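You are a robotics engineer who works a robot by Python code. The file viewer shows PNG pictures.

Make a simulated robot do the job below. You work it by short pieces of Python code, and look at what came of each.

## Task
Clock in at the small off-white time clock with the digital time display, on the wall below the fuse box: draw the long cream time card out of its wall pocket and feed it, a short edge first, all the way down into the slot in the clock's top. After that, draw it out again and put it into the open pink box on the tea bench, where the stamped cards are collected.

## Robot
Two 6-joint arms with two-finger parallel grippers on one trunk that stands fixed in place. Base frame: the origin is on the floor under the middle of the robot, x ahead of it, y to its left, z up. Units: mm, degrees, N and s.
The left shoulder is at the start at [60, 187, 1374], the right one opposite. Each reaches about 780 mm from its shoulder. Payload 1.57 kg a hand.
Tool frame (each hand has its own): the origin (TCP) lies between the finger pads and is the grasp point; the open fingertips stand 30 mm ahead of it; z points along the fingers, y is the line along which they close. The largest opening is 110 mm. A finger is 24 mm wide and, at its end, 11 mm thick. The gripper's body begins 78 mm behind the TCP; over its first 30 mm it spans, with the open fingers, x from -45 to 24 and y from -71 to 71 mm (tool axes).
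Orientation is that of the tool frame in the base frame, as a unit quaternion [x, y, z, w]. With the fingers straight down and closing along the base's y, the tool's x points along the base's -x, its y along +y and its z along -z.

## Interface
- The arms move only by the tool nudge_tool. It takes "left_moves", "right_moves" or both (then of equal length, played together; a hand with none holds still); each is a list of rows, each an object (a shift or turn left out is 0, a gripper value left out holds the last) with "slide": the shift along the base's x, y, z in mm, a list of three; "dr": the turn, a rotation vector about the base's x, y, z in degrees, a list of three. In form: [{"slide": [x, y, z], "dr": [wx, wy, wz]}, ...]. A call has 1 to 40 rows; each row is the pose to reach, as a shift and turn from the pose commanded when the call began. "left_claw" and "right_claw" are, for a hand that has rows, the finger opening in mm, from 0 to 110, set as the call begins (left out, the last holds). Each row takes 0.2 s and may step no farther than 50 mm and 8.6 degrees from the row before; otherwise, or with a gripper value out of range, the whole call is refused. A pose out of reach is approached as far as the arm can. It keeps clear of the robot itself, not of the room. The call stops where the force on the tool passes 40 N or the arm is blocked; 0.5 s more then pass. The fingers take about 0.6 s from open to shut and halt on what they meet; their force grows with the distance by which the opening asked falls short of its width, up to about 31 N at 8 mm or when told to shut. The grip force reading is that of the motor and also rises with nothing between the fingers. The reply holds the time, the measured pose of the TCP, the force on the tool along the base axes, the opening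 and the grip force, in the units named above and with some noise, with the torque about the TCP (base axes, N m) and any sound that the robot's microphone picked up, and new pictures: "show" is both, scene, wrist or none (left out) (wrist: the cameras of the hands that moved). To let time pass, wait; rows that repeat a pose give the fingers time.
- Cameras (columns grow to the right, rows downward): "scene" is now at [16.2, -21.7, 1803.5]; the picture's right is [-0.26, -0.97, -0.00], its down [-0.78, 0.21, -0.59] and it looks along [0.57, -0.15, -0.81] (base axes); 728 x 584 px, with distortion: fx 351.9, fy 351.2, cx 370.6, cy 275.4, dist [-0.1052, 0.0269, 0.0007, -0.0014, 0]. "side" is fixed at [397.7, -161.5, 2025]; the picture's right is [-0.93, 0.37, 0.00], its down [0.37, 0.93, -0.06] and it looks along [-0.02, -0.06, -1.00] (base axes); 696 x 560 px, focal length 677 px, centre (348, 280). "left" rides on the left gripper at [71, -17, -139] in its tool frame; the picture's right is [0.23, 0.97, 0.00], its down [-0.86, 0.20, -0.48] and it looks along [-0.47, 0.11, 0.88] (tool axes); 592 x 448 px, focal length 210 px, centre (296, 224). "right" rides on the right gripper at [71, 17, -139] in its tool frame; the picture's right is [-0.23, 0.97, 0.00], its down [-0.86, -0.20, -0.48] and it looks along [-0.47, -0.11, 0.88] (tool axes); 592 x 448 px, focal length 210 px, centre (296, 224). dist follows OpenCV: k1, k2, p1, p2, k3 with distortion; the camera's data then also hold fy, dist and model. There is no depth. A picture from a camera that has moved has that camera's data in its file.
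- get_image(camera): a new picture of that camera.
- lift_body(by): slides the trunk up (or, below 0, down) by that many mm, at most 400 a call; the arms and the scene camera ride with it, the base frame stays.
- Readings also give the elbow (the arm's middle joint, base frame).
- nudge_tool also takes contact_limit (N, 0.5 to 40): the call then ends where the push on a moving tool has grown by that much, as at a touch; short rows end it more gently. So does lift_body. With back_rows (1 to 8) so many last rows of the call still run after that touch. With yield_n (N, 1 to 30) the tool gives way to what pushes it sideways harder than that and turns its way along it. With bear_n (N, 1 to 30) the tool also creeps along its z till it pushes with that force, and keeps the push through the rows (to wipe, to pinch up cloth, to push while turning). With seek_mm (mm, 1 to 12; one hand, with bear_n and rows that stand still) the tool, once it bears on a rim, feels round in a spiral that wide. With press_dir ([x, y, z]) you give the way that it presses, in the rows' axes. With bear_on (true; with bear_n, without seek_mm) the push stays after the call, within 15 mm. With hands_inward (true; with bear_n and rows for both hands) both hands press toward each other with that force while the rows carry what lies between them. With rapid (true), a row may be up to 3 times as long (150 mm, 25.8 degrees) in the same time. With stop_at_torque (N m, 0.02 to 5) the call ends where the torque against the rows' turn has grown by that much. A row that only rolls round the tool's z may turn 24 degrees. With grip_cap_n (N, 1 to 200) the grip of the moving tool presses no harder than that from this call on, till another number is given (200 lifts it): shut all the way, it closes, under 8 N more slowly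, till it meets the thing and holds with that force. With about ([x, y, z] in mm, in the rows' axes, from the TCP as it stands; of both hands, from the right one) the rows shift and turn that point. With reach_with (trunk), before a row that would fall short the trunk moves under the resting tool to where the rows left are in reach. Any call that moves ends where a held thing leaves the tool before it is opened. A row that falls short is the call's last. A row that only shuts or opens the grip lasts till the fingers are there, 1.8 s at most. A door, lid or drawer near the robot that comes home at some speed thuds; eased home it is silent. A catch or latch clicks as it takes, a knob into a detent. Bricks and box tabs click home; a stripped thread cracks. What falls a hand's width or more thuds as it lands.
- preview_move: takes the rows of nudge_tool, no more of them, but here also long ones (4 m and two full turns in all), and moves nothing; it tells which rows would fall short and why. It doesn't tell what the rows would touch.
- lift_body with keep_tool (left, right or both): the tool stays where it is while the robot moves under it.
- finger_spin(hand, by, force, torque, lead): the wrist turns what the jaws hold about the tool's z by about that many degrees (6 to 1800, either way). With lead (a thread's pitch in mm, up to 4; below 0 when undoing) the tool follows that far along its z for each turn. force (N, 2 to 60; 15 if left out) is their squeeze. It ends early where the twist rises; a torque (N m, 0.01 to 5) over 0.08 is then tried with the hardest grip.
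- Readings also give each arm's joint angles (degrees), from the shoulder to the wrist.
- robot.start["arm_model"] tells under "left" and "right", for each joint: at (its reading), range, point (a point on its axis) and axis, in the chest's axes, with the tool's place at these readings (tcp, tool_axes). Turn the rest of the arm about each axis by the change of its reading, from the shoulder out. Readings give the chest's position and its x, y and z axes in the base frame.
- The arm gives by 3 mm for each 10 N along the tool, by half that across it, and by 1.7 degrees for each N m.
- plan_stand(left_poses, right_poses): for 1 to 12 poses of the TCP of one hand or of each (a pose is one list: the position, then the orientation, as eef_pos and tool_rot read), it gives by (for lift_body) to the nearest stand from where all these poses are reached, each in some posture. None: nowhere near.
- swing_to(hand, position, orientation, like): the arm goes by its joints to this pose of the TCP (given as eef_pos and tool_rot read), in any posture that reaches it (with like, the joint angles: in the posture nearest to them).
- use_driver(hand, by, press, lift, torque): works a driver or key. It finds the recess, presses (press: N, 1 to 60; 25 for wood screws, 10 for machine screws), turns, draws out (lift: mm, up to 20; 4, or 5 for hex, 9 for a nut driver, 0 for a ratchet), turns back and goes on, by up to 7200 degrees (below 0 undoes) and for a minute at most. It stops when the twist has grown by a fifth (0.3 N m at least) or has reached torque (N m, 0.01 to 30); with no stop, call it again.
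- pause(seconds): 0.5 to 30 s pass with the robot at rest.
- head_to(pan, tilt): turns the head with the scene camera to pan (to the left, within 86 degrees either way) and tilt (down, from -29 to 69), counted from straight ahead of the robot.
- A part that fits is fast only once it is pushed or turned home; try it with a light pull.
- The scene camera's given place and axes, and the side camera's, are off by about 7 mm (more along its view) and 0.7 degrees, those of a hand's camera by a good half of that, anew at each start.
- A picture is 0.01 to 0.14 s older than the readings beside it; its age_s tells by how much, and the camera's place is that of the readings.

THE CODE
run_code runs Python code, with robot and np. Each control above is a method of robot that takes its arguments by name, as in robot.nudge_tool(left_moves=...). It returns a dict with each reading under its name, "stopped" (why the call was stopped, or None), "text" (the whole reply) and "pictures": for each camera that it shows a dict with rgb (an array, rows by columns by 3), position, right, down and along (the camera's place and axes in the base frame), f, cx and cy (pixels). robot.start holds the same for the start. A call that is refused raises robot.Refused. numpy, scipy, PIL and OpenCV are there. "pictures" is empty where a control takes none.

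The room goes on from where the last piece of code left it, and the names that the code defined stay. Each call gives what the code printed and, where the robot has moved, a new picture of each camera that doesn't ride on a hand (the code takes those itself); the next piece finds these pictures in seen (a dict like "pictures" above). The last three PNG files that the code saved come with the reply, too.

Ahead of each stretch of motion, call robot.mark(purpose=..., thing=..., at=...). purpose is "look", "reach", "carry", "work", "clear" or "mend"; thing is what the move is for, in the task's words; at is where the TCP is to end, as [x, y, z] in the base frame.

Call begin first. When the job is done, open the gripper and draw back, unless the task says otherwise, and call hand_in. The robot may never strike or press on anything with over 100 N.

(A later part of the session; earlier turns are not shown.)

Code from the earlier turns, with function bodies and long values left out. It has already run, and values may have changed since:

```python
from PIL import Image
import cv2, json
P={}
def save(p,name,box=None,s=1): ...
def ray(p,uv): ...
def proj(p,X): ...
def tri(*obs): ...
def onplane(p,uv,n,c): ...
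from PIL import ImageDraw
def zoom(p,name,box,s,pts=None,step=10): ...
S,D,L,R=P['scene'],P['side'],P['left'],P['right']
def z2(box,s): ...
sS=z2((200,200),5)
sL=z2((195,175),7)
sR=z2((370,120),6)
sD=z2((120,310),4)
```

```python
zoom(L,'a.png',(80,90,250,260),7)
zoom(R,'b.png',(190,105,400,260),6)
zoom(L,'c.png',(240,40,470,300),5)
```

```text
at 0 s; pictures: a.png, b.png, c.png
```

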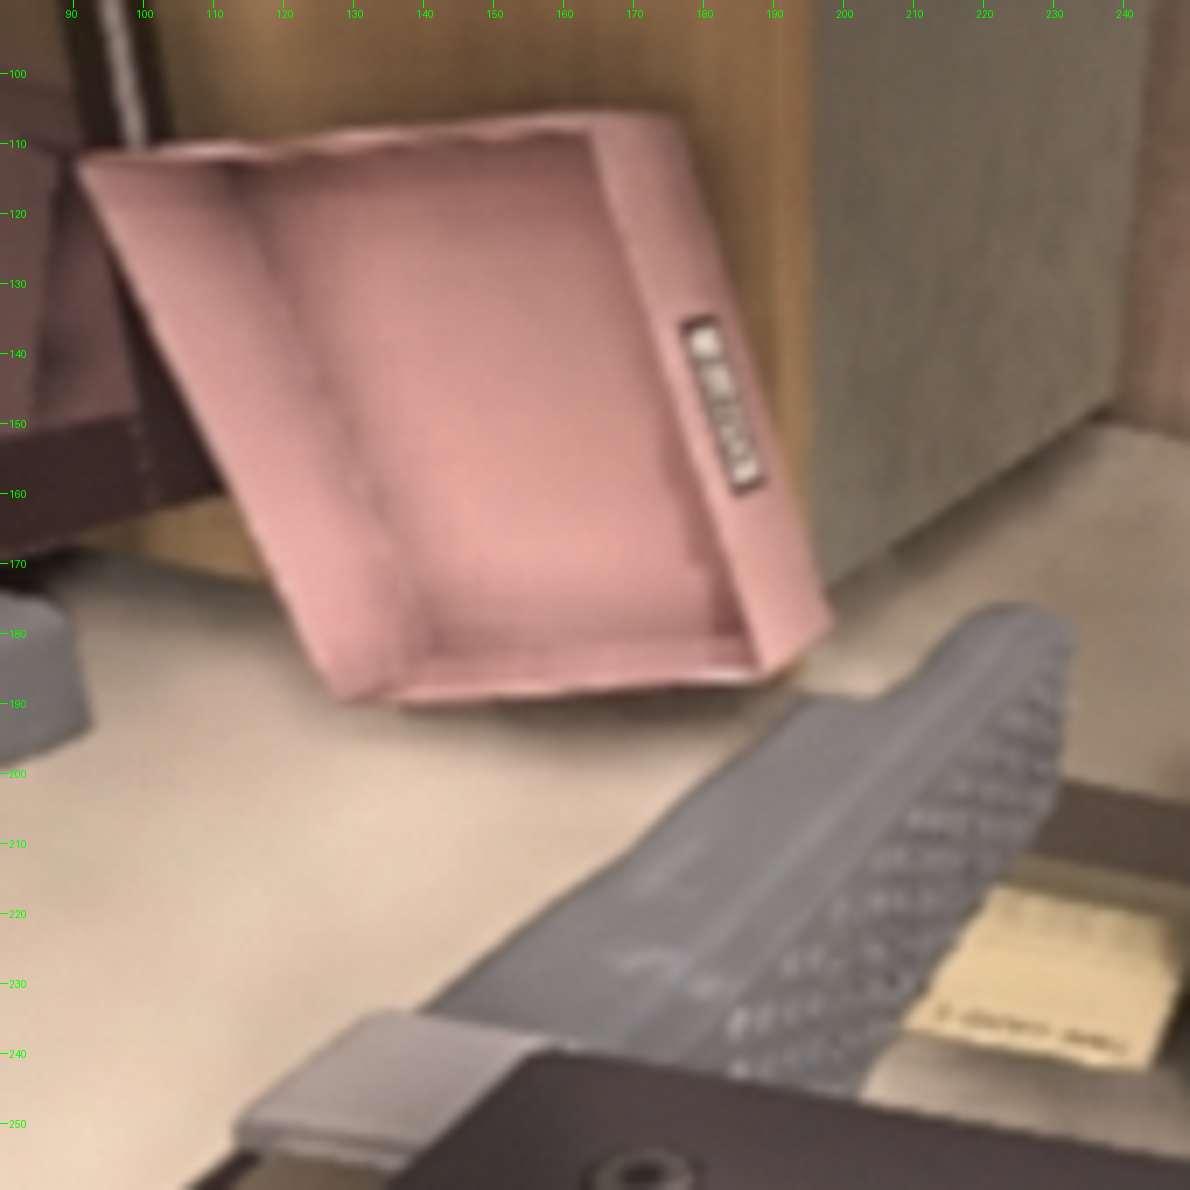

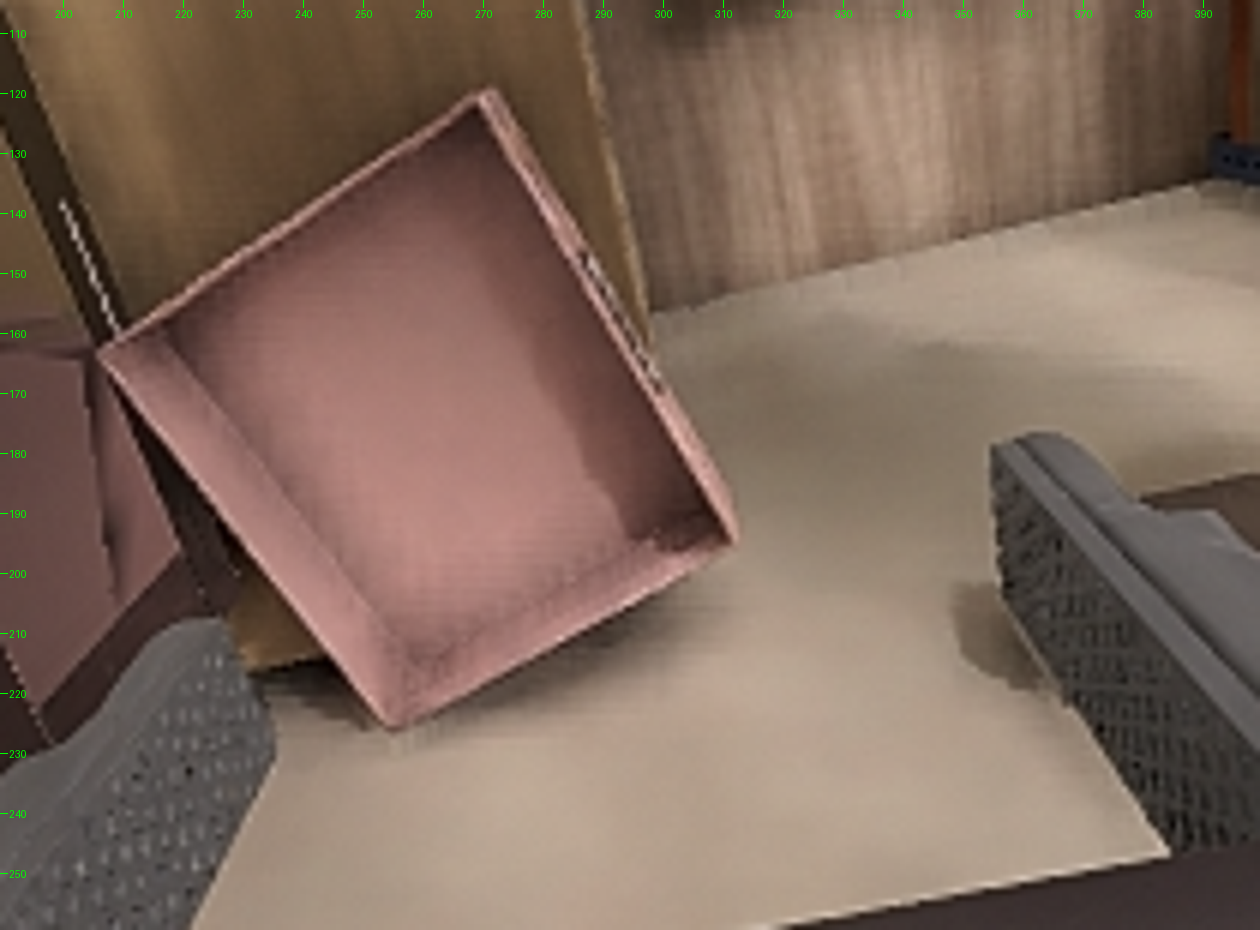

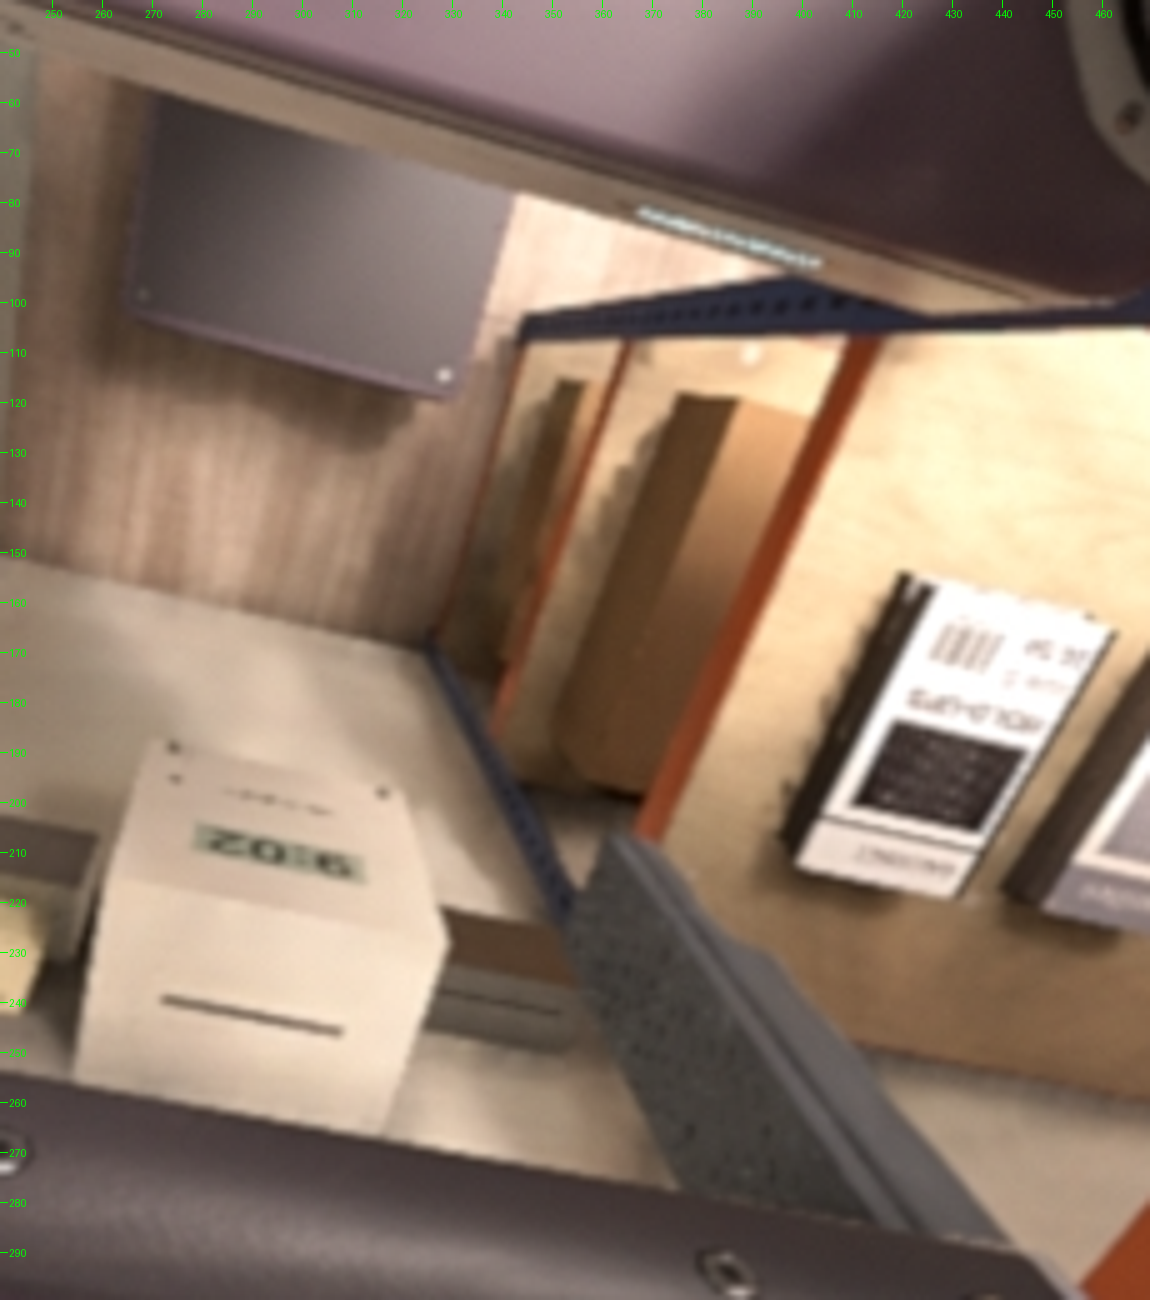

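```python
from scipy.optimize import least_squares
from scipy.spatial.transform import Rotation as Rot
sS2=z2((400,230),6); sD2=z2((160,60),5); sL2=z2((80,90),7); sR2=z2((190,105),6); sL3=z2((240,40),5); sS3=z2((150,40),5)
obs={
'slotR':dict(S=sS(551,446),L=sL(541,453),R=sR(651,502),D=sD(782,578)),
'slotL':dict(S=sS(355,489),L=sL(795,500),R=sR(988,436),D=sD(883,841)),
'topFR':dict(S=sS(651,540),L=sL(463,283),R=sR(552,333),D=sD(916,406)),
'topFL':dict(L=sL(944,374),R=sR(1200,193)),
'botFR':dict(S=sS(686,725),L=sL(527,90),R=sR(230,209)),
'screwR':dict(S=sS(657,722),L=sL(558,100),R=sR(284,199),D=sD(932,380)),
'screwL':dict(S=sS(408,782),L=sL(851,164),R=sR(636,117)),
'led':dict(S=sS(639,681),L=sL(560,146),R=sR(360,222)),
'cardTR':dict(S=sS(857,334),L=sL(98,433),D=sD(525,168)),
'cardBR':dict(S=sS(857,458),D=sD(568,155)),
'pockFBL':dict(S=sS(697,600),L=sL(453,222),R=sR(178,383)),
'pockFTL':dict(S=sS(686,526),L=sL(424,298),R=sR(270,447)),
'pockFBR':dict(S=sS(886,553),D=sD(626,100)),
'pockFTR':dict(S=sS(890,474),D=sD(606,102)),
'boxA':dict(S=sS2(102,472),D=sD2(492,1019),L=sL2(762,677),R=sR2(738,543)),
'boxB':dict(S=sS2(408,286),D=sD2(115,555),L=sL2(335,703),R=sR2(391,731)),
'boxC':dict(L=sL2(76,159),R=sR2(97,351)),
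'boxD':dict(S=sS2(405,830),L=sL2(590,115),R=sR2(481,92)),
'boxAb':dict(S=sS2(89,536),D=sD2(518,1043),L=sL2(833,622)),
'boxDb':dict(S=sS2(376,888),L=sL2(676,115)),
'baseR':dict(L=sL3(143,293),R=(633/2-.25,170/2-.25),D=(414.5,289)),
'baseL':dict(L=sL3(444,375),R=(774/2-.25,133/2-.25),D=(463,411)),
'fuseTBR':dict(S=sS3(947,124),D=sD(56,588)),
'fuseTFR':dict(S=sS3(1004,233),D=sD(474,424)),
'flapR0':dict(S=sS3(962,469),D=sD(571,443)),
'flapR1':dict(S=sS3(1000,548),D=sD(795,354)),
'flapR2':dict(S=sS3(1020,884),D=sD(812,295)),
}
cams0=dict(S=S,D=D,L=L,R=R)
def adj(p,x):
    q=dict(p);r=Rot.from_rotvec(np.radians(x[3:6]))
    q['position']=np.array(p['position'])+x[:3]
    for k in['right','down','along']: q[k]=r.apply(p[k])
    return q
names=list(obs)
X0=np.array([tri(*[(cams0[c],uv) for c,uv in obs[n].items()])[0] for n in names])
sig=dict(S=(5,.5),D=(5,.5),L=(2.5,.3),R=(2.5,.3))
def res(x):
    cs={c:adj(cams0[c],x[6*i:6*i+6]) for i,c in enumerate('SDLR')}
    X=dict(zip(names,x[24:].reshape(-1,3)))
    r=[]
    for n in names:
        for c,uv in obs[n].items(): r+=list((proj(cs[c],X[n])[0]-uv)/0.5)
    for i,c in enumerate('SDLR'): r+=list(x[6*i:6*i+3]/sig[c][0])+list(x[6*i+3:6*i+6]/sig[c][1])
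    for a,b in[('slotR','slotL'),('slotR','topFR'),('topFL','topFR'),('screwR','screwL'),('boxA','boxB'),('boxA','boxC'),('boxA','boxD'),('pockFTL','pockFTR'),('pockFBL','pockFBR'),('cardBR','pockFTR')]: r.append((X[a][2]-X[b][2])/.5)
    for a,b in[('topFR','botFR'),('pockFBL','pockFTL'),('pockFBR','pockFTR')]: r+=list((X[a]-X[b])[:2]/.5)
    return np.array(r)
sol=least_squares(res,np.r_[np.zeros(24),X0.ravel()],loss='soft_l1')
print(sol.x[:24].reshape(4,6).round(2))
cs={c:adj(cams0[c],sol.x[6*i:6*i+6]) for i,c in enumerate('SDLR')}
X=dict(zip(names,sol.x[24:].reshape(-1,3)))
for n in names: print(n,X[n].round(1),{c:round(float(np.linalg.norm(proj(cs[c],X[n])[0]-uv)),1) for c,uv in obs[n].items()})
print('cardTL',onplane(cs['L'],sL(345,474),[0,0,1],X['cardTR'][2]),onplane(cs['S'],sS(685,372),[0,0,1],X['cardTR'][2]))
print('clock back R',onplane(cs['R'],sR(503,697),[0,0,1],X['topFR'][2]),onplane(cs['R'],sR(1060,592),[0,0,1],X['topFR'][2]))
print('pocket back R',onplane(cs['D'],sD(476,152),[0,0,1],X['pockFTR'][2]))
```

```text
[[ 3.24 -5.3  -0.64 -0.21  0.06 -0.51]
 [-4.02  4.84  1.7  -0.2   0.35  0.1 ]
 [-0.65  0.43  0.77  0.22 -0.06  0.01]
 [ 0.76 -0.39 -1.07 -0.02  0.31 -0.02]]
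slotR [ 491.2  -15.6 1133.7] {'S': 0.1, 'L': 0.1, 'R': 0.0, 'D': 0.2}
slotL [ 491.1   74.8 1133.8] {'S': 0.2, 'L': 0.3, 'R': 0.5, 'D': 0.4}
topFR [ 430.8  -51.  1133.5] {'S': 0.6, 'L': 0.7, 'R': 0.1, 'D': 0.3}
topFL [ 430.   110.5 1133.4] {'L': 0.3, 'R': 0.1}
botFR [430.8 -51.  941.2] {'S': 0.3, 'L': 0.3, 'R': 0.2}
screwR [428.1 -36.8 956.6] {'S': 0.2, 'L': 0.2, 'R': 0.1, 'D': 0.1}
screwL [427.6  94.7 956.6] {'S': 0.4, 'L': 0.2, 'R': 0.2}
led [ 430.1  -31.8 1001.9] {'S': 0.2, 'L': 0.1, 'R': 0.3}
cardTR [ 522.7 -169.8 1125.2] {'S': 0.4, 'L': 0.7, 'D': 0.1}
cardBR [ 520.2 -170.  1024.5] {'S': 1.0, 'D': 0.2}
pockFBL [500.3 -73.3 945.2] {'S': 0.1, 'L': 0.1, 'R': 0.2}
pockFTL [ 500.3  -73.3 1024.6] {'S': 0.2, 'L': 0.4, 'R': 0.5}
pockFBR [ 501.1 -182.9  945.2] {'S': 0.2, 'D': 0.1}
pockFTR [ 501.  -183.  1024.6] {'S': 0.5, 'D': 0.3}
boxA [ 489.4 -302.   923.6] {'S': 0.8, 'D': 0.3, 'L': 0.9, 'R': 0.2}
boxB [ 549.4 -491.7  923.6] {'S': 0.4, 'D': 0.2, 'L': 0.3, 'R': 0.3}
boxC [ 339.6 -556.7  923.6] {'L': 0.1, 'R': 0.1}
boxD [ 279.9 -365.1  923.6] {'S': 0.5, 'L': 0.3, 'R': 0.1}
boxAb [ 489.7 -300.7  853.5] {'S': 0.6, 'D': 0.1, 'L': 0.9}
boxDb [ 280.5 -372.1  842.4] {'S': 0.1, 'L': 0.1}
baseR [ 187.7 -177.5  238.6] {'L': 0.0, 'R': 0.1, 'D': 0.1}
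baseL [189.3 165.3 237.2] {'L': 0.2, 'R': 0.3, 'D': 0.2}
fuseTBR [ 549.9 -128.3 1587.5] {'S': 0.1, 'D': 0.1}
fuseTFR [ 478.9 -128.  1586.5] {'S': 0.3, 'D': 0.1}
flapR0 [ 476.5 -113.6 1519.6] {'S': 0.7, 'D': 0.2}
flapR1 [ 431.8 -113.7 1521.5] {'S': 0.3, 'D': 0.1}
flapR2 [ 432.9 -114.2 1392.2] {'S': 0.3, 'D': 0.1}
cardTL [ 521.17519798  -82.19515955 1125.24185581] [ 522.24152543  -85.07352944 1125.24185581]
clock back R [ 552.83834096  -50.27833698 1133.54074504] [ 551.47331566  112.34313703 1133.54074504]
pocket back R [ 551.62657734 -183.43413168 1024.60524851]
at 0 s; pictures: none, as the robot has not moved
```

```python
print('upright foot',tri((cs['L'],sL3(432,645)),(cs['R'],sR(130,70))), onplane(cs['L'],sL3(432,645),[0,0,1],0), onplane(cs['L'],sL3(520,325),[0,0,1],0))
# beam lines: planes through camera containing x-direction lines
def yz(c,uv):
    o,d=ray(cs[c],uv);return o[1:],d[1:]
def tri_yz(*ob):
    A=np.zeros((2,2));b=np.zeros(2)
    for c,uv in ob:
        o,d=yz(c,uv);d=d/np.linalg.norm(d);M=np.eye(2)-np.outer(d,d);A+=M;b+=M@o
    return np.linalg.solve(A,b)
print('beam3 lower',tri_yz(('L',sL3(848,340)),('R',sR(975,150))),'upper',tri_yz(('L',sL3(885,340)),('R',sR(1072,165))))
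for uv in [(470,290),(590,140),(490,315),(590,215)]: print('beam4',onplane(cs['L'],uv,[0,1,0],290))
print('fuse bottom corner',onplane(cs['R'],(526,309),[1,0,0],551),onplane(cs['R'],(526,309),[0,1,0],-128),onplane(cs['R'],(590,300),[0,1,0],-128), onplane(cs['S'],sS3(1030,860),[1,0,0],479))
print('trunk corner',tri((cs['D'],(522,237)),(cs['S'],(441,394)),(cs['L'],(168,12))))
AM=robot.start['arm_model']
def fk(side,q,dz=0,allp=False):
    m=AM[side];Rm=np.eye(3);t=np.zeros(3);pts=[]
    for i in range(7):
        a=np.array(m['axis'][i]);p=np.array(m['point'][i]);pts.append(Rm@p+t)
        if np.linalg.norm(a)<.5: continue
        r=Rot.from_rotvec(a/np.linalg.norm(a)*np.radians(q[i]-m['at'][i])).as_matrix()
        t=t+Rm@(p-r@p);Rm=Rm@r
    off=np.array([0.1,-.5,1374.2+dz])
    T=Rm@np.array(m['tcp'])+t+off;A=Rm@np.array(m['tool_axes']).T
    return (T,A,np.array(pts)+off) if allp else (T,A)
def ik(side,pos,Rt,q0,dz=0):
    idx=[0,1,3,4,5,6]
    def f(x):
        q=np.zeros(7);q[idx]=x;T,A=fk(side,q,dz)
        return np.r_[T-pos,200*(Rot.from_matrix(A)*Rt.inv()).as_rotvec()]
    s=least_squares(f,np.array(q0,float)[idx]);q=np.zeros(7);q[idx]=s.x
    return q,np.linalg.norm(s.fun)
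Rdown=Rot.from_quat([0,1,0,0])
def Rp(th,yaw=0): return Rot.from_euler('z',yaw,degrees=True)*Rot.from_euler('y',-(90-th),degrees=True)*Rdown
from scipy.spatial.transform import Slerp
def simpath(side,q,wps,n=12):
    out=[]
    for (p0,r0,d0),(p1,r1,d1) in zip(wps[:-1],wps[1:]):
        sl=Slerp([0,1],Rot.concatenate([r0,r1]));Q=[]
        for s in np.linspace(0,1,n+1)[1:]:
            q,e=ik(side,np.array(p0)*(1-s)+np.array(p1)*s,sl(s),q,d0*(1-s)+d1*s);Q.append(q)
        Q=np.array(Q);rg=np.array(AM[side]['range']);mg=np.minimum(Q-rg[:,0],rg[:,1]-Q)[:,[0,1,3,4,5,6]].min()
        print('  ',p1,q.round(0),'margin',round(mg),'err',round(e,1))
for th in (15,20,25):
  for dz in (-250,-330,-400):
    print(th,dz)
    simpath('right',robot.start['right_joint angles'],[([347,-316,1343],Rdown,0),([347,-316,1343+dz+100],Rdown,dz),([400,-127,1150],Rp(45),dz),([450,-127,1125],Rp(th),dz),([507,-127,1110],Rp(th),dz),([507,-127,1200],Rp(th),dz),([476,-127,1305],Rp(th),dz),([476,30,1305],Rp(th),dz),([476,30,1180],Rp(th),dz)])
```

```text
upright foot (array([541.8, 300.6, -71.6]), [2.5, 2.5]) [529.6731938  286.94132838   0.        ] [107.93313226 276.75658199   0.        ]
beam3 lower [284.81182177 897.83913641] upper [285.3161653  937.59782866]
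beam4 [ 383.19563002  290.         1333.06312492]
beam4 [ 165.28462536  290.         1325.66903286]
beam4 [ 387.68191343  290.         1373.87381118]
beam4 [ 232.6630328   290.         1373.58385648]
fuse bottom corner [ 551.          -70.60550828 1302.38593779] [ 481.90614653 -128.         1347.50563776] [ 433.56044241 -128.         1379.08546187] [ 479.         -128.51381268 1357.34337801]
trunk corner (array([ 156.1, -180.2, 1245.9]), [9.5, 3.3, 7.5])
15 -250
   [347, -316, 1193] [ 24.   6.   0.  85.   0.  89. -24.] margin 24 err 0.0
   [400, -127, 1150] [-20. -19.   0. 136. -36.  24.  47.] margin -1 err 0.0
   [450, -127, 1125] [ -21.    2.    0.  156. -155.   55.  171.] margin -9 err 0.0
   [507, -127, 1110] [ -16.   13.    0.  145. -161.   55.  173.] margin -9 err 0.0
   [507, -127, 1200] [ -16.   -3.    0.  137. -150.   32.  158.] margin 0 err 0.0
   [476, -127, 1305] [-18. -19.   0. 125. -92.  18.  97.] margin -1 err 0.0
   [476, 30, 1305] [-50.  -0.   0. 107. -85.  48. 100.] margin 0 err 0.0
   [476, 30, 1180] [ -50.   10.    0.  126. -110.   52.  137.] margin 18 err 0.0
15 -330
   [347, -316, 1113] [ 24.   6.   0.  85.   0.  89. -24.] margin 24 err 0.0
   [400, -127, 1150] [-19. -22.   0. 119. -21.  41.  30.] margin -4 err 0.0
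   [450, -127, 1125] [ -21.  -15.    0.  147. -139.   32.  150.] margin -5 err 0.0
   [507, -127, 1110] [ -16.   -2.    0.  138. -152.   34.  160.] margin 1 err 0.0
   [507, -127, 1200] [ -16.  -11.    0.  125. -116.   17.  122.] margin 7 err 0.0
   [476, -127, 1305] [-18. -18.   0. 107. -46.  25.  48.] margin 0 err 0.0
   [476, 30, 1305] [-50.  -0.   0.  89. -70.  52.  77.] margin 0 err 0.0
   [476, 30, 1180] [-50.   2.   0. 115. -94.  48. 114.] margin 17 err 0.0
15 -400
   [347, -316, 1043] [ 24.   6.   0.  85.   0.  89. -24.] margin 24 err 0.0
   [400, -127, 1150] [-19. -20.   0. 102. -17.  56.  24.] margin -2 err 0.0
   [450, -127, 1125] [ -21.  -23.    0.  135. -106.   21.  113.] margin -7 err 0.0
   [507, -127, 1110] [ -16.  -10.    0.  128. -129.   20.  135.] margin -3 err 0.0
   [507, -127, 1200] [-16. -13.   0. 110. -61.  17.  64.] margin 5 err 0.0
   [476, -127, 1305] [-18. -14.   0.  87. -30.  37.  29.] margin 3 err 0.0
   [476, 30, 1305] [-50.   4.   0.  67. -59.  59.  58.] margin 5 err 0.0
   [476, 30, 1180] [-50.  -1.   0. 102. -80.  49.  92.] margin 17 err 0.0
20 -250
   [347, -316, 1193] [ 24.   6.   0.  85.   0.  89. -24.] margin 24 err 0.0
   [400, -127, 1150] [-20. -19.   0. 136. -36.  24.  47.] margin -1 err 0.0
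   [450, -127, 1125] [ -20.   -2.    0.  153. -152.   43.  166.] margin -6 err 0.0
   [507, -127, 1110] [ -15.   10.    0.  143. -159.   44.  170.] margin -6 err 0.0
   [507, -127, 1200] [ -15.   -5.    0.  133. -140.   22.  147.] margin 3 err 0.0
   [476, -127, 1305] [-18. -18.   0. 120. -62.  19.  67.] margin 0 err 0.0
   [476, 30, 1305] [-49.   0.   0. 102. -74.  47.  89.] margin 1 err 0.0
   [476, 30, 1180] [ -49.    8.    0.  122. -101.   46.  128.] margin 18 err 0.0
20 -330
   [347, -316, 1113] [ 24.   6.   0.  85.   0.  89. -24.] margin 24 err 0.0
   [400, -127, 1150] [-19. -22.   0. 119. -21.  41.  30.] margin -4 err 0.0
   [450, -127, 1125] [ -20.  -17.    0.  143. -126.   24.  136.] margin -4 err 0.0
   [507, -127, 1110] [ -15.   -4.    0.  134. -143.   25.  151.] margin 2 err 0.0
   [507, -127, 1200] [-15. -11.   0. 120. -82.  14.  87.] margin 7 err 0.0
   [476, -127, 1305] [-18. -16.   0. 100. -33.  31.  35.] margin 2 err 0.0
   [476, 30, 1305] [-49.   1.   0.  83. -60.  55.  67.] margin 2 err 0.0
   [476, 30, 1180] [-49.   2.   0. 111. -84.  46. 103.] margin 18 err 0.0
20 -400
   [347, -316, 1043] [ 24.   6.   0.  85.   0.  89. -24.] margin 24 err 0.0
   [400, -127, 1150] [-19. -20.   0. 102. -17.  56.  24.] margin -2 err 0.0
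   [450, -127, 1125] [-20. -22.   0. 130. -79.  19.  86.] margin -5 err 0.0
   [507, -127, 1110] [ -15.  -10.    0.  123. -100.   15.  106.] margin -3 err 0.0
   [507, -127, 1200] [-15. -12.   0. 104. -39.  23.  42.] margin 6 err 0.0
   [476, -127, 1305] [-18. -11.   0.  79. -23.  46.  23.] margin 5 err 0.0
   [476, 30, 1305] [-49.   8.   0.  57. -51.  65.  49.] margin 8 err 0.0
   [476, 30, 1180] [-49.   0.   0.  97. -69.  49.  82.] margin 18 err 0.0
25 -250
   [347, -316, 1193] [ 24.   6.   0.  85.   0.  89. -24.] margin 24 err 0.0
   [400, -127, 1150] [-20. -19.   0. 136. -36.  24.  47.] margin -1 err 0.0
   [450, -127, 1125] [ -19.   -5.    0.  150. -146.   33.  159.] margin -3 err 0.0
   [507, -127, 1110] [ -15.    7.    0.  139. -155.   33.  165.] margin -2 err 0.0
   [507, -127, 1200] [ -15.   -5.    0.  129. -119.   15.  126.] margin 8 err 0.0
   [476, -127, 1305] [-17. -16.   0. 114. -41.  24.  46.] margin 2 err 0.0
   [476, 30, 1305] [-48.   1.   0.  97. -64.  49.  78.] margin 3 err 0.0
   [476, 30, 1180] [-48.   7.   0. 119. -91.  42. 117.] margin 19 err 0.0
25 -330
   [347, -316, 1113] [ 24.   6.   0.  85.   0.  89. -24.] margin 24 err 0.0
   [400, -127, 1150] [-19. -22.   0. 119. -21.  41.  30.] margin -4 err 0.0
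   [450, -127, 1125] [ -19.  -17.    0.  138. -104.   18.  113.] margin -4 err 0.0
   [507, -127, 1110] [ -15.   -4.    0.  130. -126.   17.  134.] margin 2 err 0.0
   [507, -127, 1200] [-15. -10.   0. 114. -50.  18.  55.] margin 8 err 0.0
   [476, -127, 1305] [-17. -14.   0.  94. -25.  39.  27.] margin 4 err 0.0
   [476, 30, 1305] [-48.   4.   0.  75. -52.  59.  58.] margin 5 err 0.0
   [476, 30, 1180] [-48.   2.   0. 106. -72.  45.  91.] margin 19 err 0.0
25 -400
   [347, -316, 1043] [ 24.   6.   0.  85.   0.  89. -24.] margin 24 err 0.0
   [400, -127, 1150] [-19. -20.   0. 102. -17.  56.  24.] margin -2 err 0.0
   [450, -127, 1125] [-19. -21.   0. 124. -54.  22.  61.] margin -4 err 0.0
   [507, -127, 1110] [-15.  -9.   0. 118. -63.  15.  68.] margin -2 err 0.0
   [507, -127, 1200] [-15. -10.   0.  98. -27.  30.  30.] margin 8 err 0.0
   [476, -127, 1305] [-17.  -7.   0.  70. -19.  55.  18.] margin 8 err 0.0
   [476, 30, 1305] [-48.  13.   0.  44. -45.  73.  41.] margin 12 err 0.0
   [476, 30, 1180] [-48.   1.   0.  91. -59.  51.  72.] margin 19 err 0.0
at 0 s; pictures: none, as the robot has not moved
```

```python
zoom(D,'a.png',(420,90,696,470),3.3,step=20)
zoom(S,'b.png',(150,370,620,584),2.7,step=20)
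zoom(L,'c.png',(140,0,592,160),2.8,step=20)
for uv in [(516,505),(547,580),(441,394),(208,457)]: print(uv,onplane(cs['S'],uv,[0,0,1],1246).round(0))
print('handle',tri((cs['D'],(490,187)),(cs['R'],(273,15))))
print('bench edge',onplane(cs['D'],(238,264),[0,0,1],853),onplane(cs['D'],(600,127),[0,0,1],853))
```

```text
(516, 505) [ -22. -227. 1246.]
(547, 580) [-111. -226. 1246.]
(441, 394) [ 155. -183. 1246.]
(208, 457) [ 156.  181. 1246.]
handle (array([  11.8, -311.1,  636.2]), [3.5, 3.5])
bench edge [ 527.88263743 -323.31162058  853.        ] [-153.22845023 -315.90163851  853.        ]
at 0 s; pictures: a.png, b.png, c.png
```

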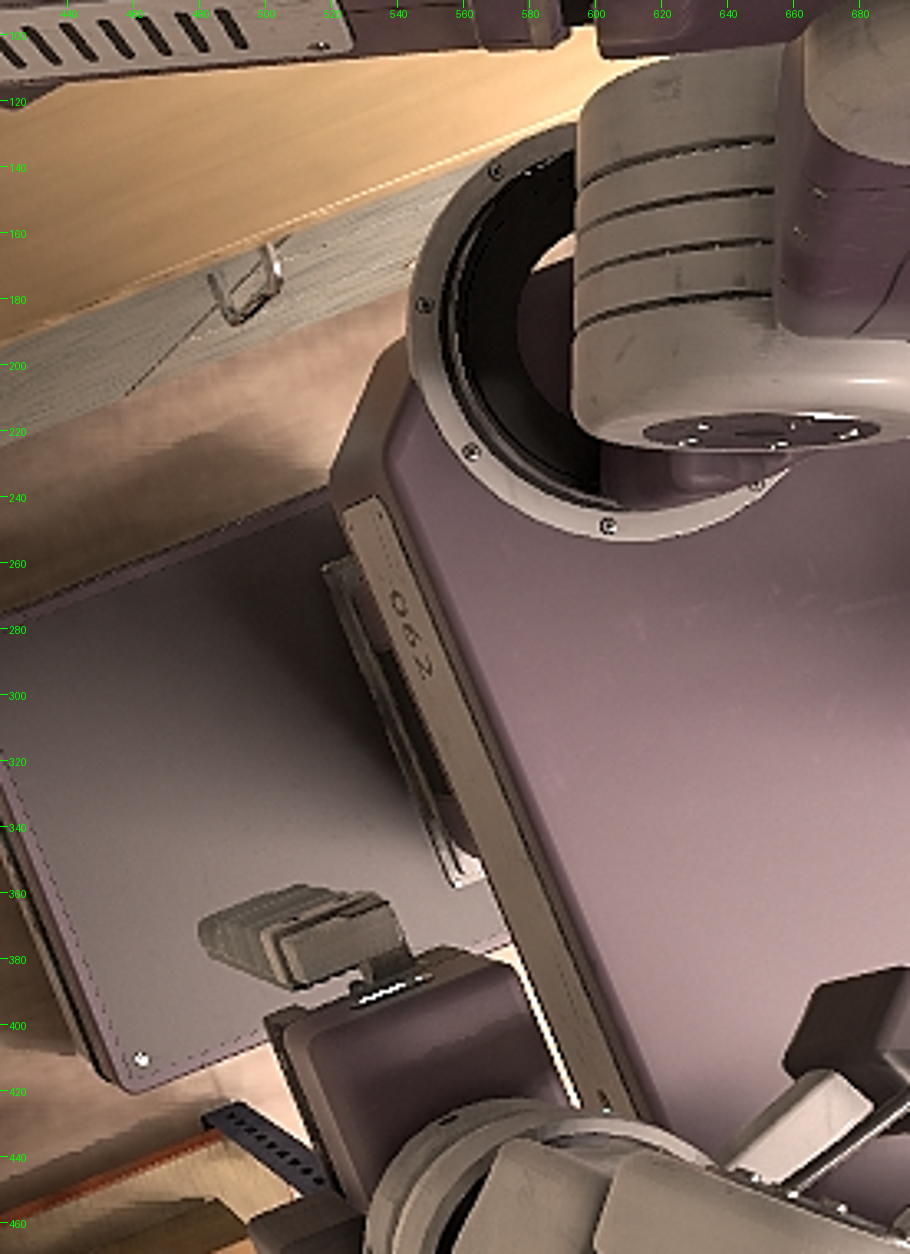

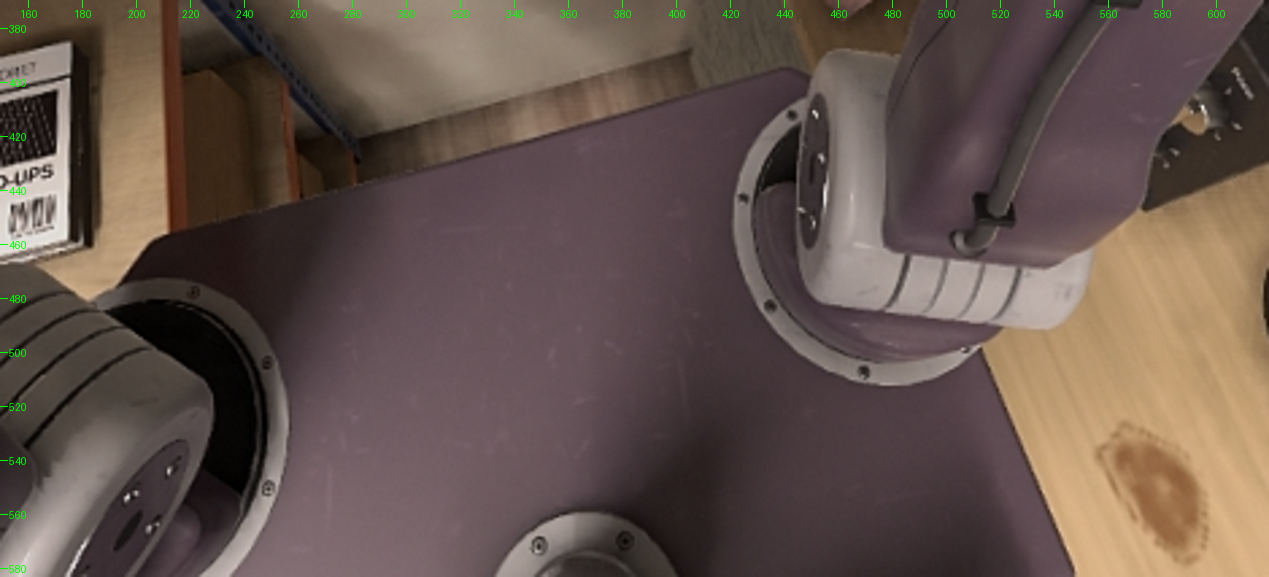

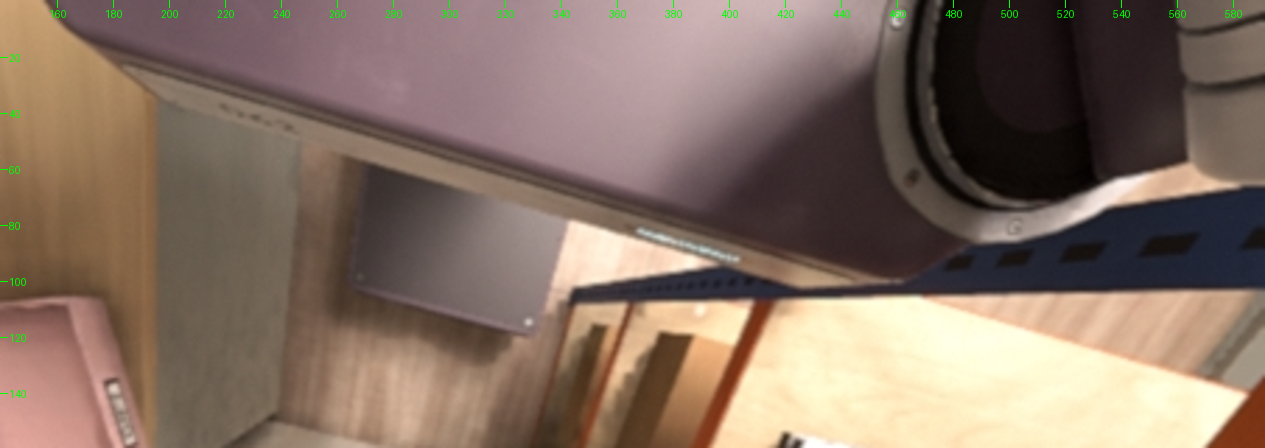

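```python
def brief(r,sides=('left','right')):
    print('t',r['time_s'],'stopped',r['stopped'],'chest',r['chest position'])
    for s in sides: print(s,r[s+'_eef_pos'],r[s+'_tool_rot'],'F',r[s+'_contact_force'],'T',r[s+'_wrist_torque'],'w',r[s+'_grip_width'],r[s+'_grasp_force'],'q',r[s+'_joint angles'])
robot.mark(purpose='reach',thing='time card',at=[507,-127,1108])
r=robot.lift_body(by=-210);brief(r)
if not r['stopped']:
    r=robot.lift_body(by=-130,keep_tool='both');brief(r)
```

```text
t 3.0 stopped None chest [1.1, -0.6, 1163.5]
left [283.4, -6.0, 1217.7] [-0.001, 1.0, -0.001, 0.0] F [-0.8, -0.2, -0.5] T [-0.01, -0.01, 0.02] w 110.0 0.0 q [-41.1, 1.4, 0.0, 93.6, 0.0, 85.0, 41.1]
right [348.4, -315.0, 1133.8] [0.0, 1.0, 0.002, 0.0] F [0.4, 0.0, -1.0] T [0.02, -0.01, 0.0] w 110.0 0.0 q [23.9, 7.2, 0.0, 105.4, 0.0, 67.5, -23.9]
t 5.2 stopped None chest [-0.1, 0.2, 1058.0]
left [281.0, -7.0, 1216.0] [-0.001, 1.0, 0.0, 0.0] F [-0.4, 0.1, -0.6] T [0.03, 0.04, 0.05] w 110.0 0.0 q [-41.1, 7.8, 0.0, 60.9, 0.0, 111.3, 41.1]
right [346.5, -316.8, 1134.1] [0.0, 1.0, 0.002, 0.0] F [-0.2, -0.4, -0.3] T [0.04, -0.01, 0.0] w 110.0 0.0 q [24.0, 6.0, 0.0, 82.8, 0.0, 91.2, -24.0]
at 5 s; pictures: scene, side
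```

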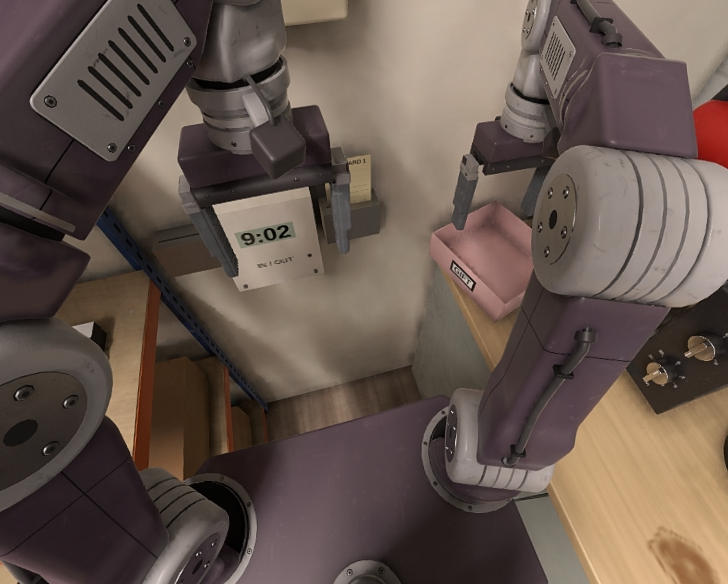

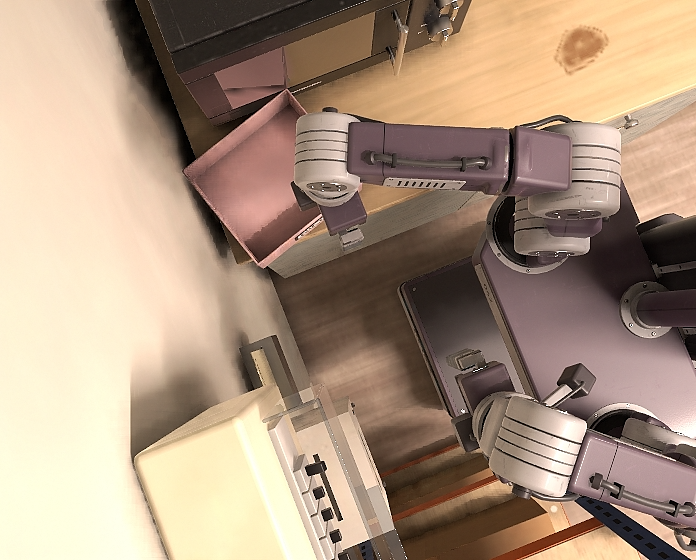

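```python
print(r['text'][:400])
P1={c:robot.get_image(camera=c)['pictures'][c] for c in ['scene','side','left','right']}
dz=1058-1374.2
cmd={s:(np.array(r[s+'_eef_pos']),Rot.from_quat(r[s+'_tool_rot'])) for s in('left','right')}
def rows_from(side,poses):
    p0,r0=cmd[side]
    return [{'slide':[float(v) for v in np.array(p)-p0],'dr':[float(v) for v in np.degrees((q*r0.inv()).as_rotvec())]} for p,q in poses]
def ease(n): 
    s=np.linspace(0,1,n+1)[1:];return .5*s+.5*(3*s*s-2*s**3)
def bez(ps,s):
    ps=[np.array(p,float) for p in ps]
    while len(ps)>1: ps=[a*(1-s)+b*s for a,b in zip(ps[:-1],ps[1:])]
    return ps[0]
def curve(ps,r0,r1,n):
    sl=Slerp([0,1],Rot.concatenate([r0,r1]))
    return [(bez(ps,s),sl(min(s,1))) for s in ease(n)]
def check(side,q,poses,dz,pr=True):
    for p,rt in poses:
        q,e=ik(side,p,rt,q,dz);T,A,pts=fk(side,q,dz,True)
        if pr: print(np.round(p),q.round(0),round(e,1),'wrist',pts[5].round(0))
    return q
TH=21
RP=curve([cmd['right'][0],[425,-230,1160],[484,-127,1158]],cmd['right'][1],Rp(TH),16)
LP=curve([cmd['left'][0],[350,140,1216],[440,197,1210]],cmd['left'][1],Rp(50),16)
q=check('right',r['right_joint angles'],RP,dz)
print()
check('right',q,[(np.array(p),Rp(TH)) for p in [[495,-127,1130],[507,-127,1108],[507,-127,1150],[507,-127,1200],[500,-127,1250],[485,-127,1300],[480,-60,1305],[477,30,1305],[477,30,1240],[477,30,1170]]],dz)
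print()
check('left',r['left_joint angles'],LP[1::2],dz)
print(robot.preview_move(left_moves=rows_from('left',LP),right_moves=rows_from('right',RP))['text'])
save(P1['left'],'a.png',None,2);save(P1['right'],'b.png',None,2);zoom(P1['scene'],'c.png',(150,0,420,300),4)
```

```text
time_s: 5.2
left_eef_pos: [281.0, -7.0, 1216.0]
left_tool_rot: [-0.001, 1.0, 0.0, 0.0]
left_contact_force: [-0.4, 0.1, -0.6]
left_wrist_torque: [0.03, 0.04, 0.05]
left_grip_width: 110.0
left_grasp_force: 0.0
left_joint angles: [-41.1, 7.8, 0.0, 60.9, 0.0, 111.3, 41.1]
left_elbow: [115.6, 140.2, 1337.6]
left hand out of reach, approached as far as the arm can: row 1
right_eef_pos: [346.5, -316.8, 1
[ 352. -310. 1136.] [ 24.   5.   0.  84.   1.  89. -24.] 0.0 wrist [ 341. -311. 1379.]
[ 360. -302. 1138.] [ 23.   3.   0.  86.   2.  86. -23.] 0.0 wrist [ 335. -303. 1380.]
[ 368. -292. 1141.] [ 22.   1.   0.  88.   4.  82. -22.] 0.0 wrist [ 327. -293. 1380.]
[ 378. -281. 1143.] [ 20.  -2.   0.  92.   5.  77. -21.] 0.0 wrist [ 319. -282. 1379.]
[ 388. -268. 1146.] [ 18.  -4.   0.  95.   6.  72. -19.] 0.0 wrist [ 310. -269. 1376.]
[ 398. -255. 1149.] [ 16.  -7.   0.  99.   7.  65. -18.] 0.0 wrist [ 300. -255. 1371.]
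[ 409. -241. 1151.] [ 13. -10.   0. 103.   8.  58. -16.] 0.0 wrist [ 291. -241. 1363.]
[ 420. -226. 1153.] [ 10. -12.   0. 108.   8.  51. -13.] 0.0 wrist [ 282. -226. 1353.]
[ 431. -211. 1155.] [  7. -14.   0. 112.   6.  42. -10.] 0.0 wrist [ 275. -211. 1341.]
[ 441. -196. 1156.] [  3. -15.   0. 116.   4.  34.  -5.] 0.0 wrist [ 269. -197. 1327.]
[ 450. -182. 1157.] [ -1. -16.   0. 120.  -2.  26.   3.] 0.0 wrist [ 264. -182. 1312.]
[ 459. -168. 1158.] [ -5. -16.   0. 124. -14.  18.  16.] 0.0 wrist [ 260. -168. 1297.]
[ 467. -156. 1158.] [ -9. -16.   0. 127. -39.  12.  43.] 0.0 wrist [ 258. -156. 1282.]
[ 474. -144. 1158.] [-12. -15.   0. 130. -78.  11.  83.] 0.0 wrist [ 257. -144. 1268.]
[ 480. -135. 1158.] [ -15.  -13.    0.  131. -106.   14.  112.] 0.0 wrist [ 257. -134. 1255.]
[ 484. -127. 1158.] [ -17.  -12.    0.  133. -119.   18.  126.] 0.0 wrist [ 257. -127. 1245.]

[ 495 -127 1130] [ -16.   -7.    0.  135. -137.   22.  145.] 0.0 wrist [ 268. -127. 1217.]
[ 507 -127 1108] [ -15.   -2.    0.  136. -146.   26.  155.] 0.0 wrist [ 280. -127. 1195.]
[ 507 -127 1150] [ -15.   -7.    0.  130. -128.   18.  135.] 0.0 wrist [ 280. -127. 1237.]
[ 507 -127 1200] [-15. -10.   0. 121. -87.  14.  92.] 0.0 wrist [ 280. -127. 1287.]
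[ 500 -127 1250] [-16. -13.   0. 112. -50.  19.  54.] 0.0 wrist [ 273. -127. 1337.]
[ 485 -127 1300] [-17. -15.   0. 103. -34.  29.  37.] 0.0 wrist [ 258. -127. 1387.]
[ 480  -60 1305] [-33. -10.   0.  97. -52.  40.  57.] 0.0 wrist [ 253.  -60. 1392.]
[ 477   30 1305] [-49.   1.   0.  85. -61.  54.  69.] 0.0 wrist [ 250.   30. 1392.]
[ 477   30 1240] [-49.   0.   0. 101. -72.  48.  86.] 0.0 wrist [ 250.   30. 1327.]
[ 477   30 1170] [-49.   3.   0. 114. -87.  45. 108.] 0.0 wrist [ 250.   30. 1257.]

[ 293.   17. 1216.] [-38.   4.   0.  66.  -2. 107.  37.] 0.0 wrist [ 279.   17. 1459.]
[ 310.   49. 1216.] [-33.  -1.   0.  72.  -5. 102.  32.] 0.0 wrist [ 276.   49. 1456.]
[ 331.   84. 1215.] [-26.  -5.   0.  78.  -6.  95.  25.] 0.0 wrist [ 273.   84. 1451.]
[ 355.  118. 1214.] [-18.  -9.   0.  84.  -6.  86.  18.] 0.0 wrist [ 272.  118. 1443.]
[ 380.  147. 1213.] [-11. -11.   0.  88.  -5.  77.  11.] 0.0 wrist [ 273.  147. 1432.]
[ 404.  170. 1212.] [ -5. -12.   0.  92.  -3.  68.   5.] 0.0 wrist [ 276.  170. 1419.]
[ 425.  187. 1211.] [ -0. -12.   0.  95.  -0.  60.   0.] 0.0 wrist [ 280.  187. 1406.]
[ 440.  197. 1210.] [  2. -11.   0.  97.   2.  54.  -3.] 0.0 wrist [ 284.  197. 1396.]
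every row is in reach
at 5 s; pictures: scene, side, a.png, b.png, c.png
```

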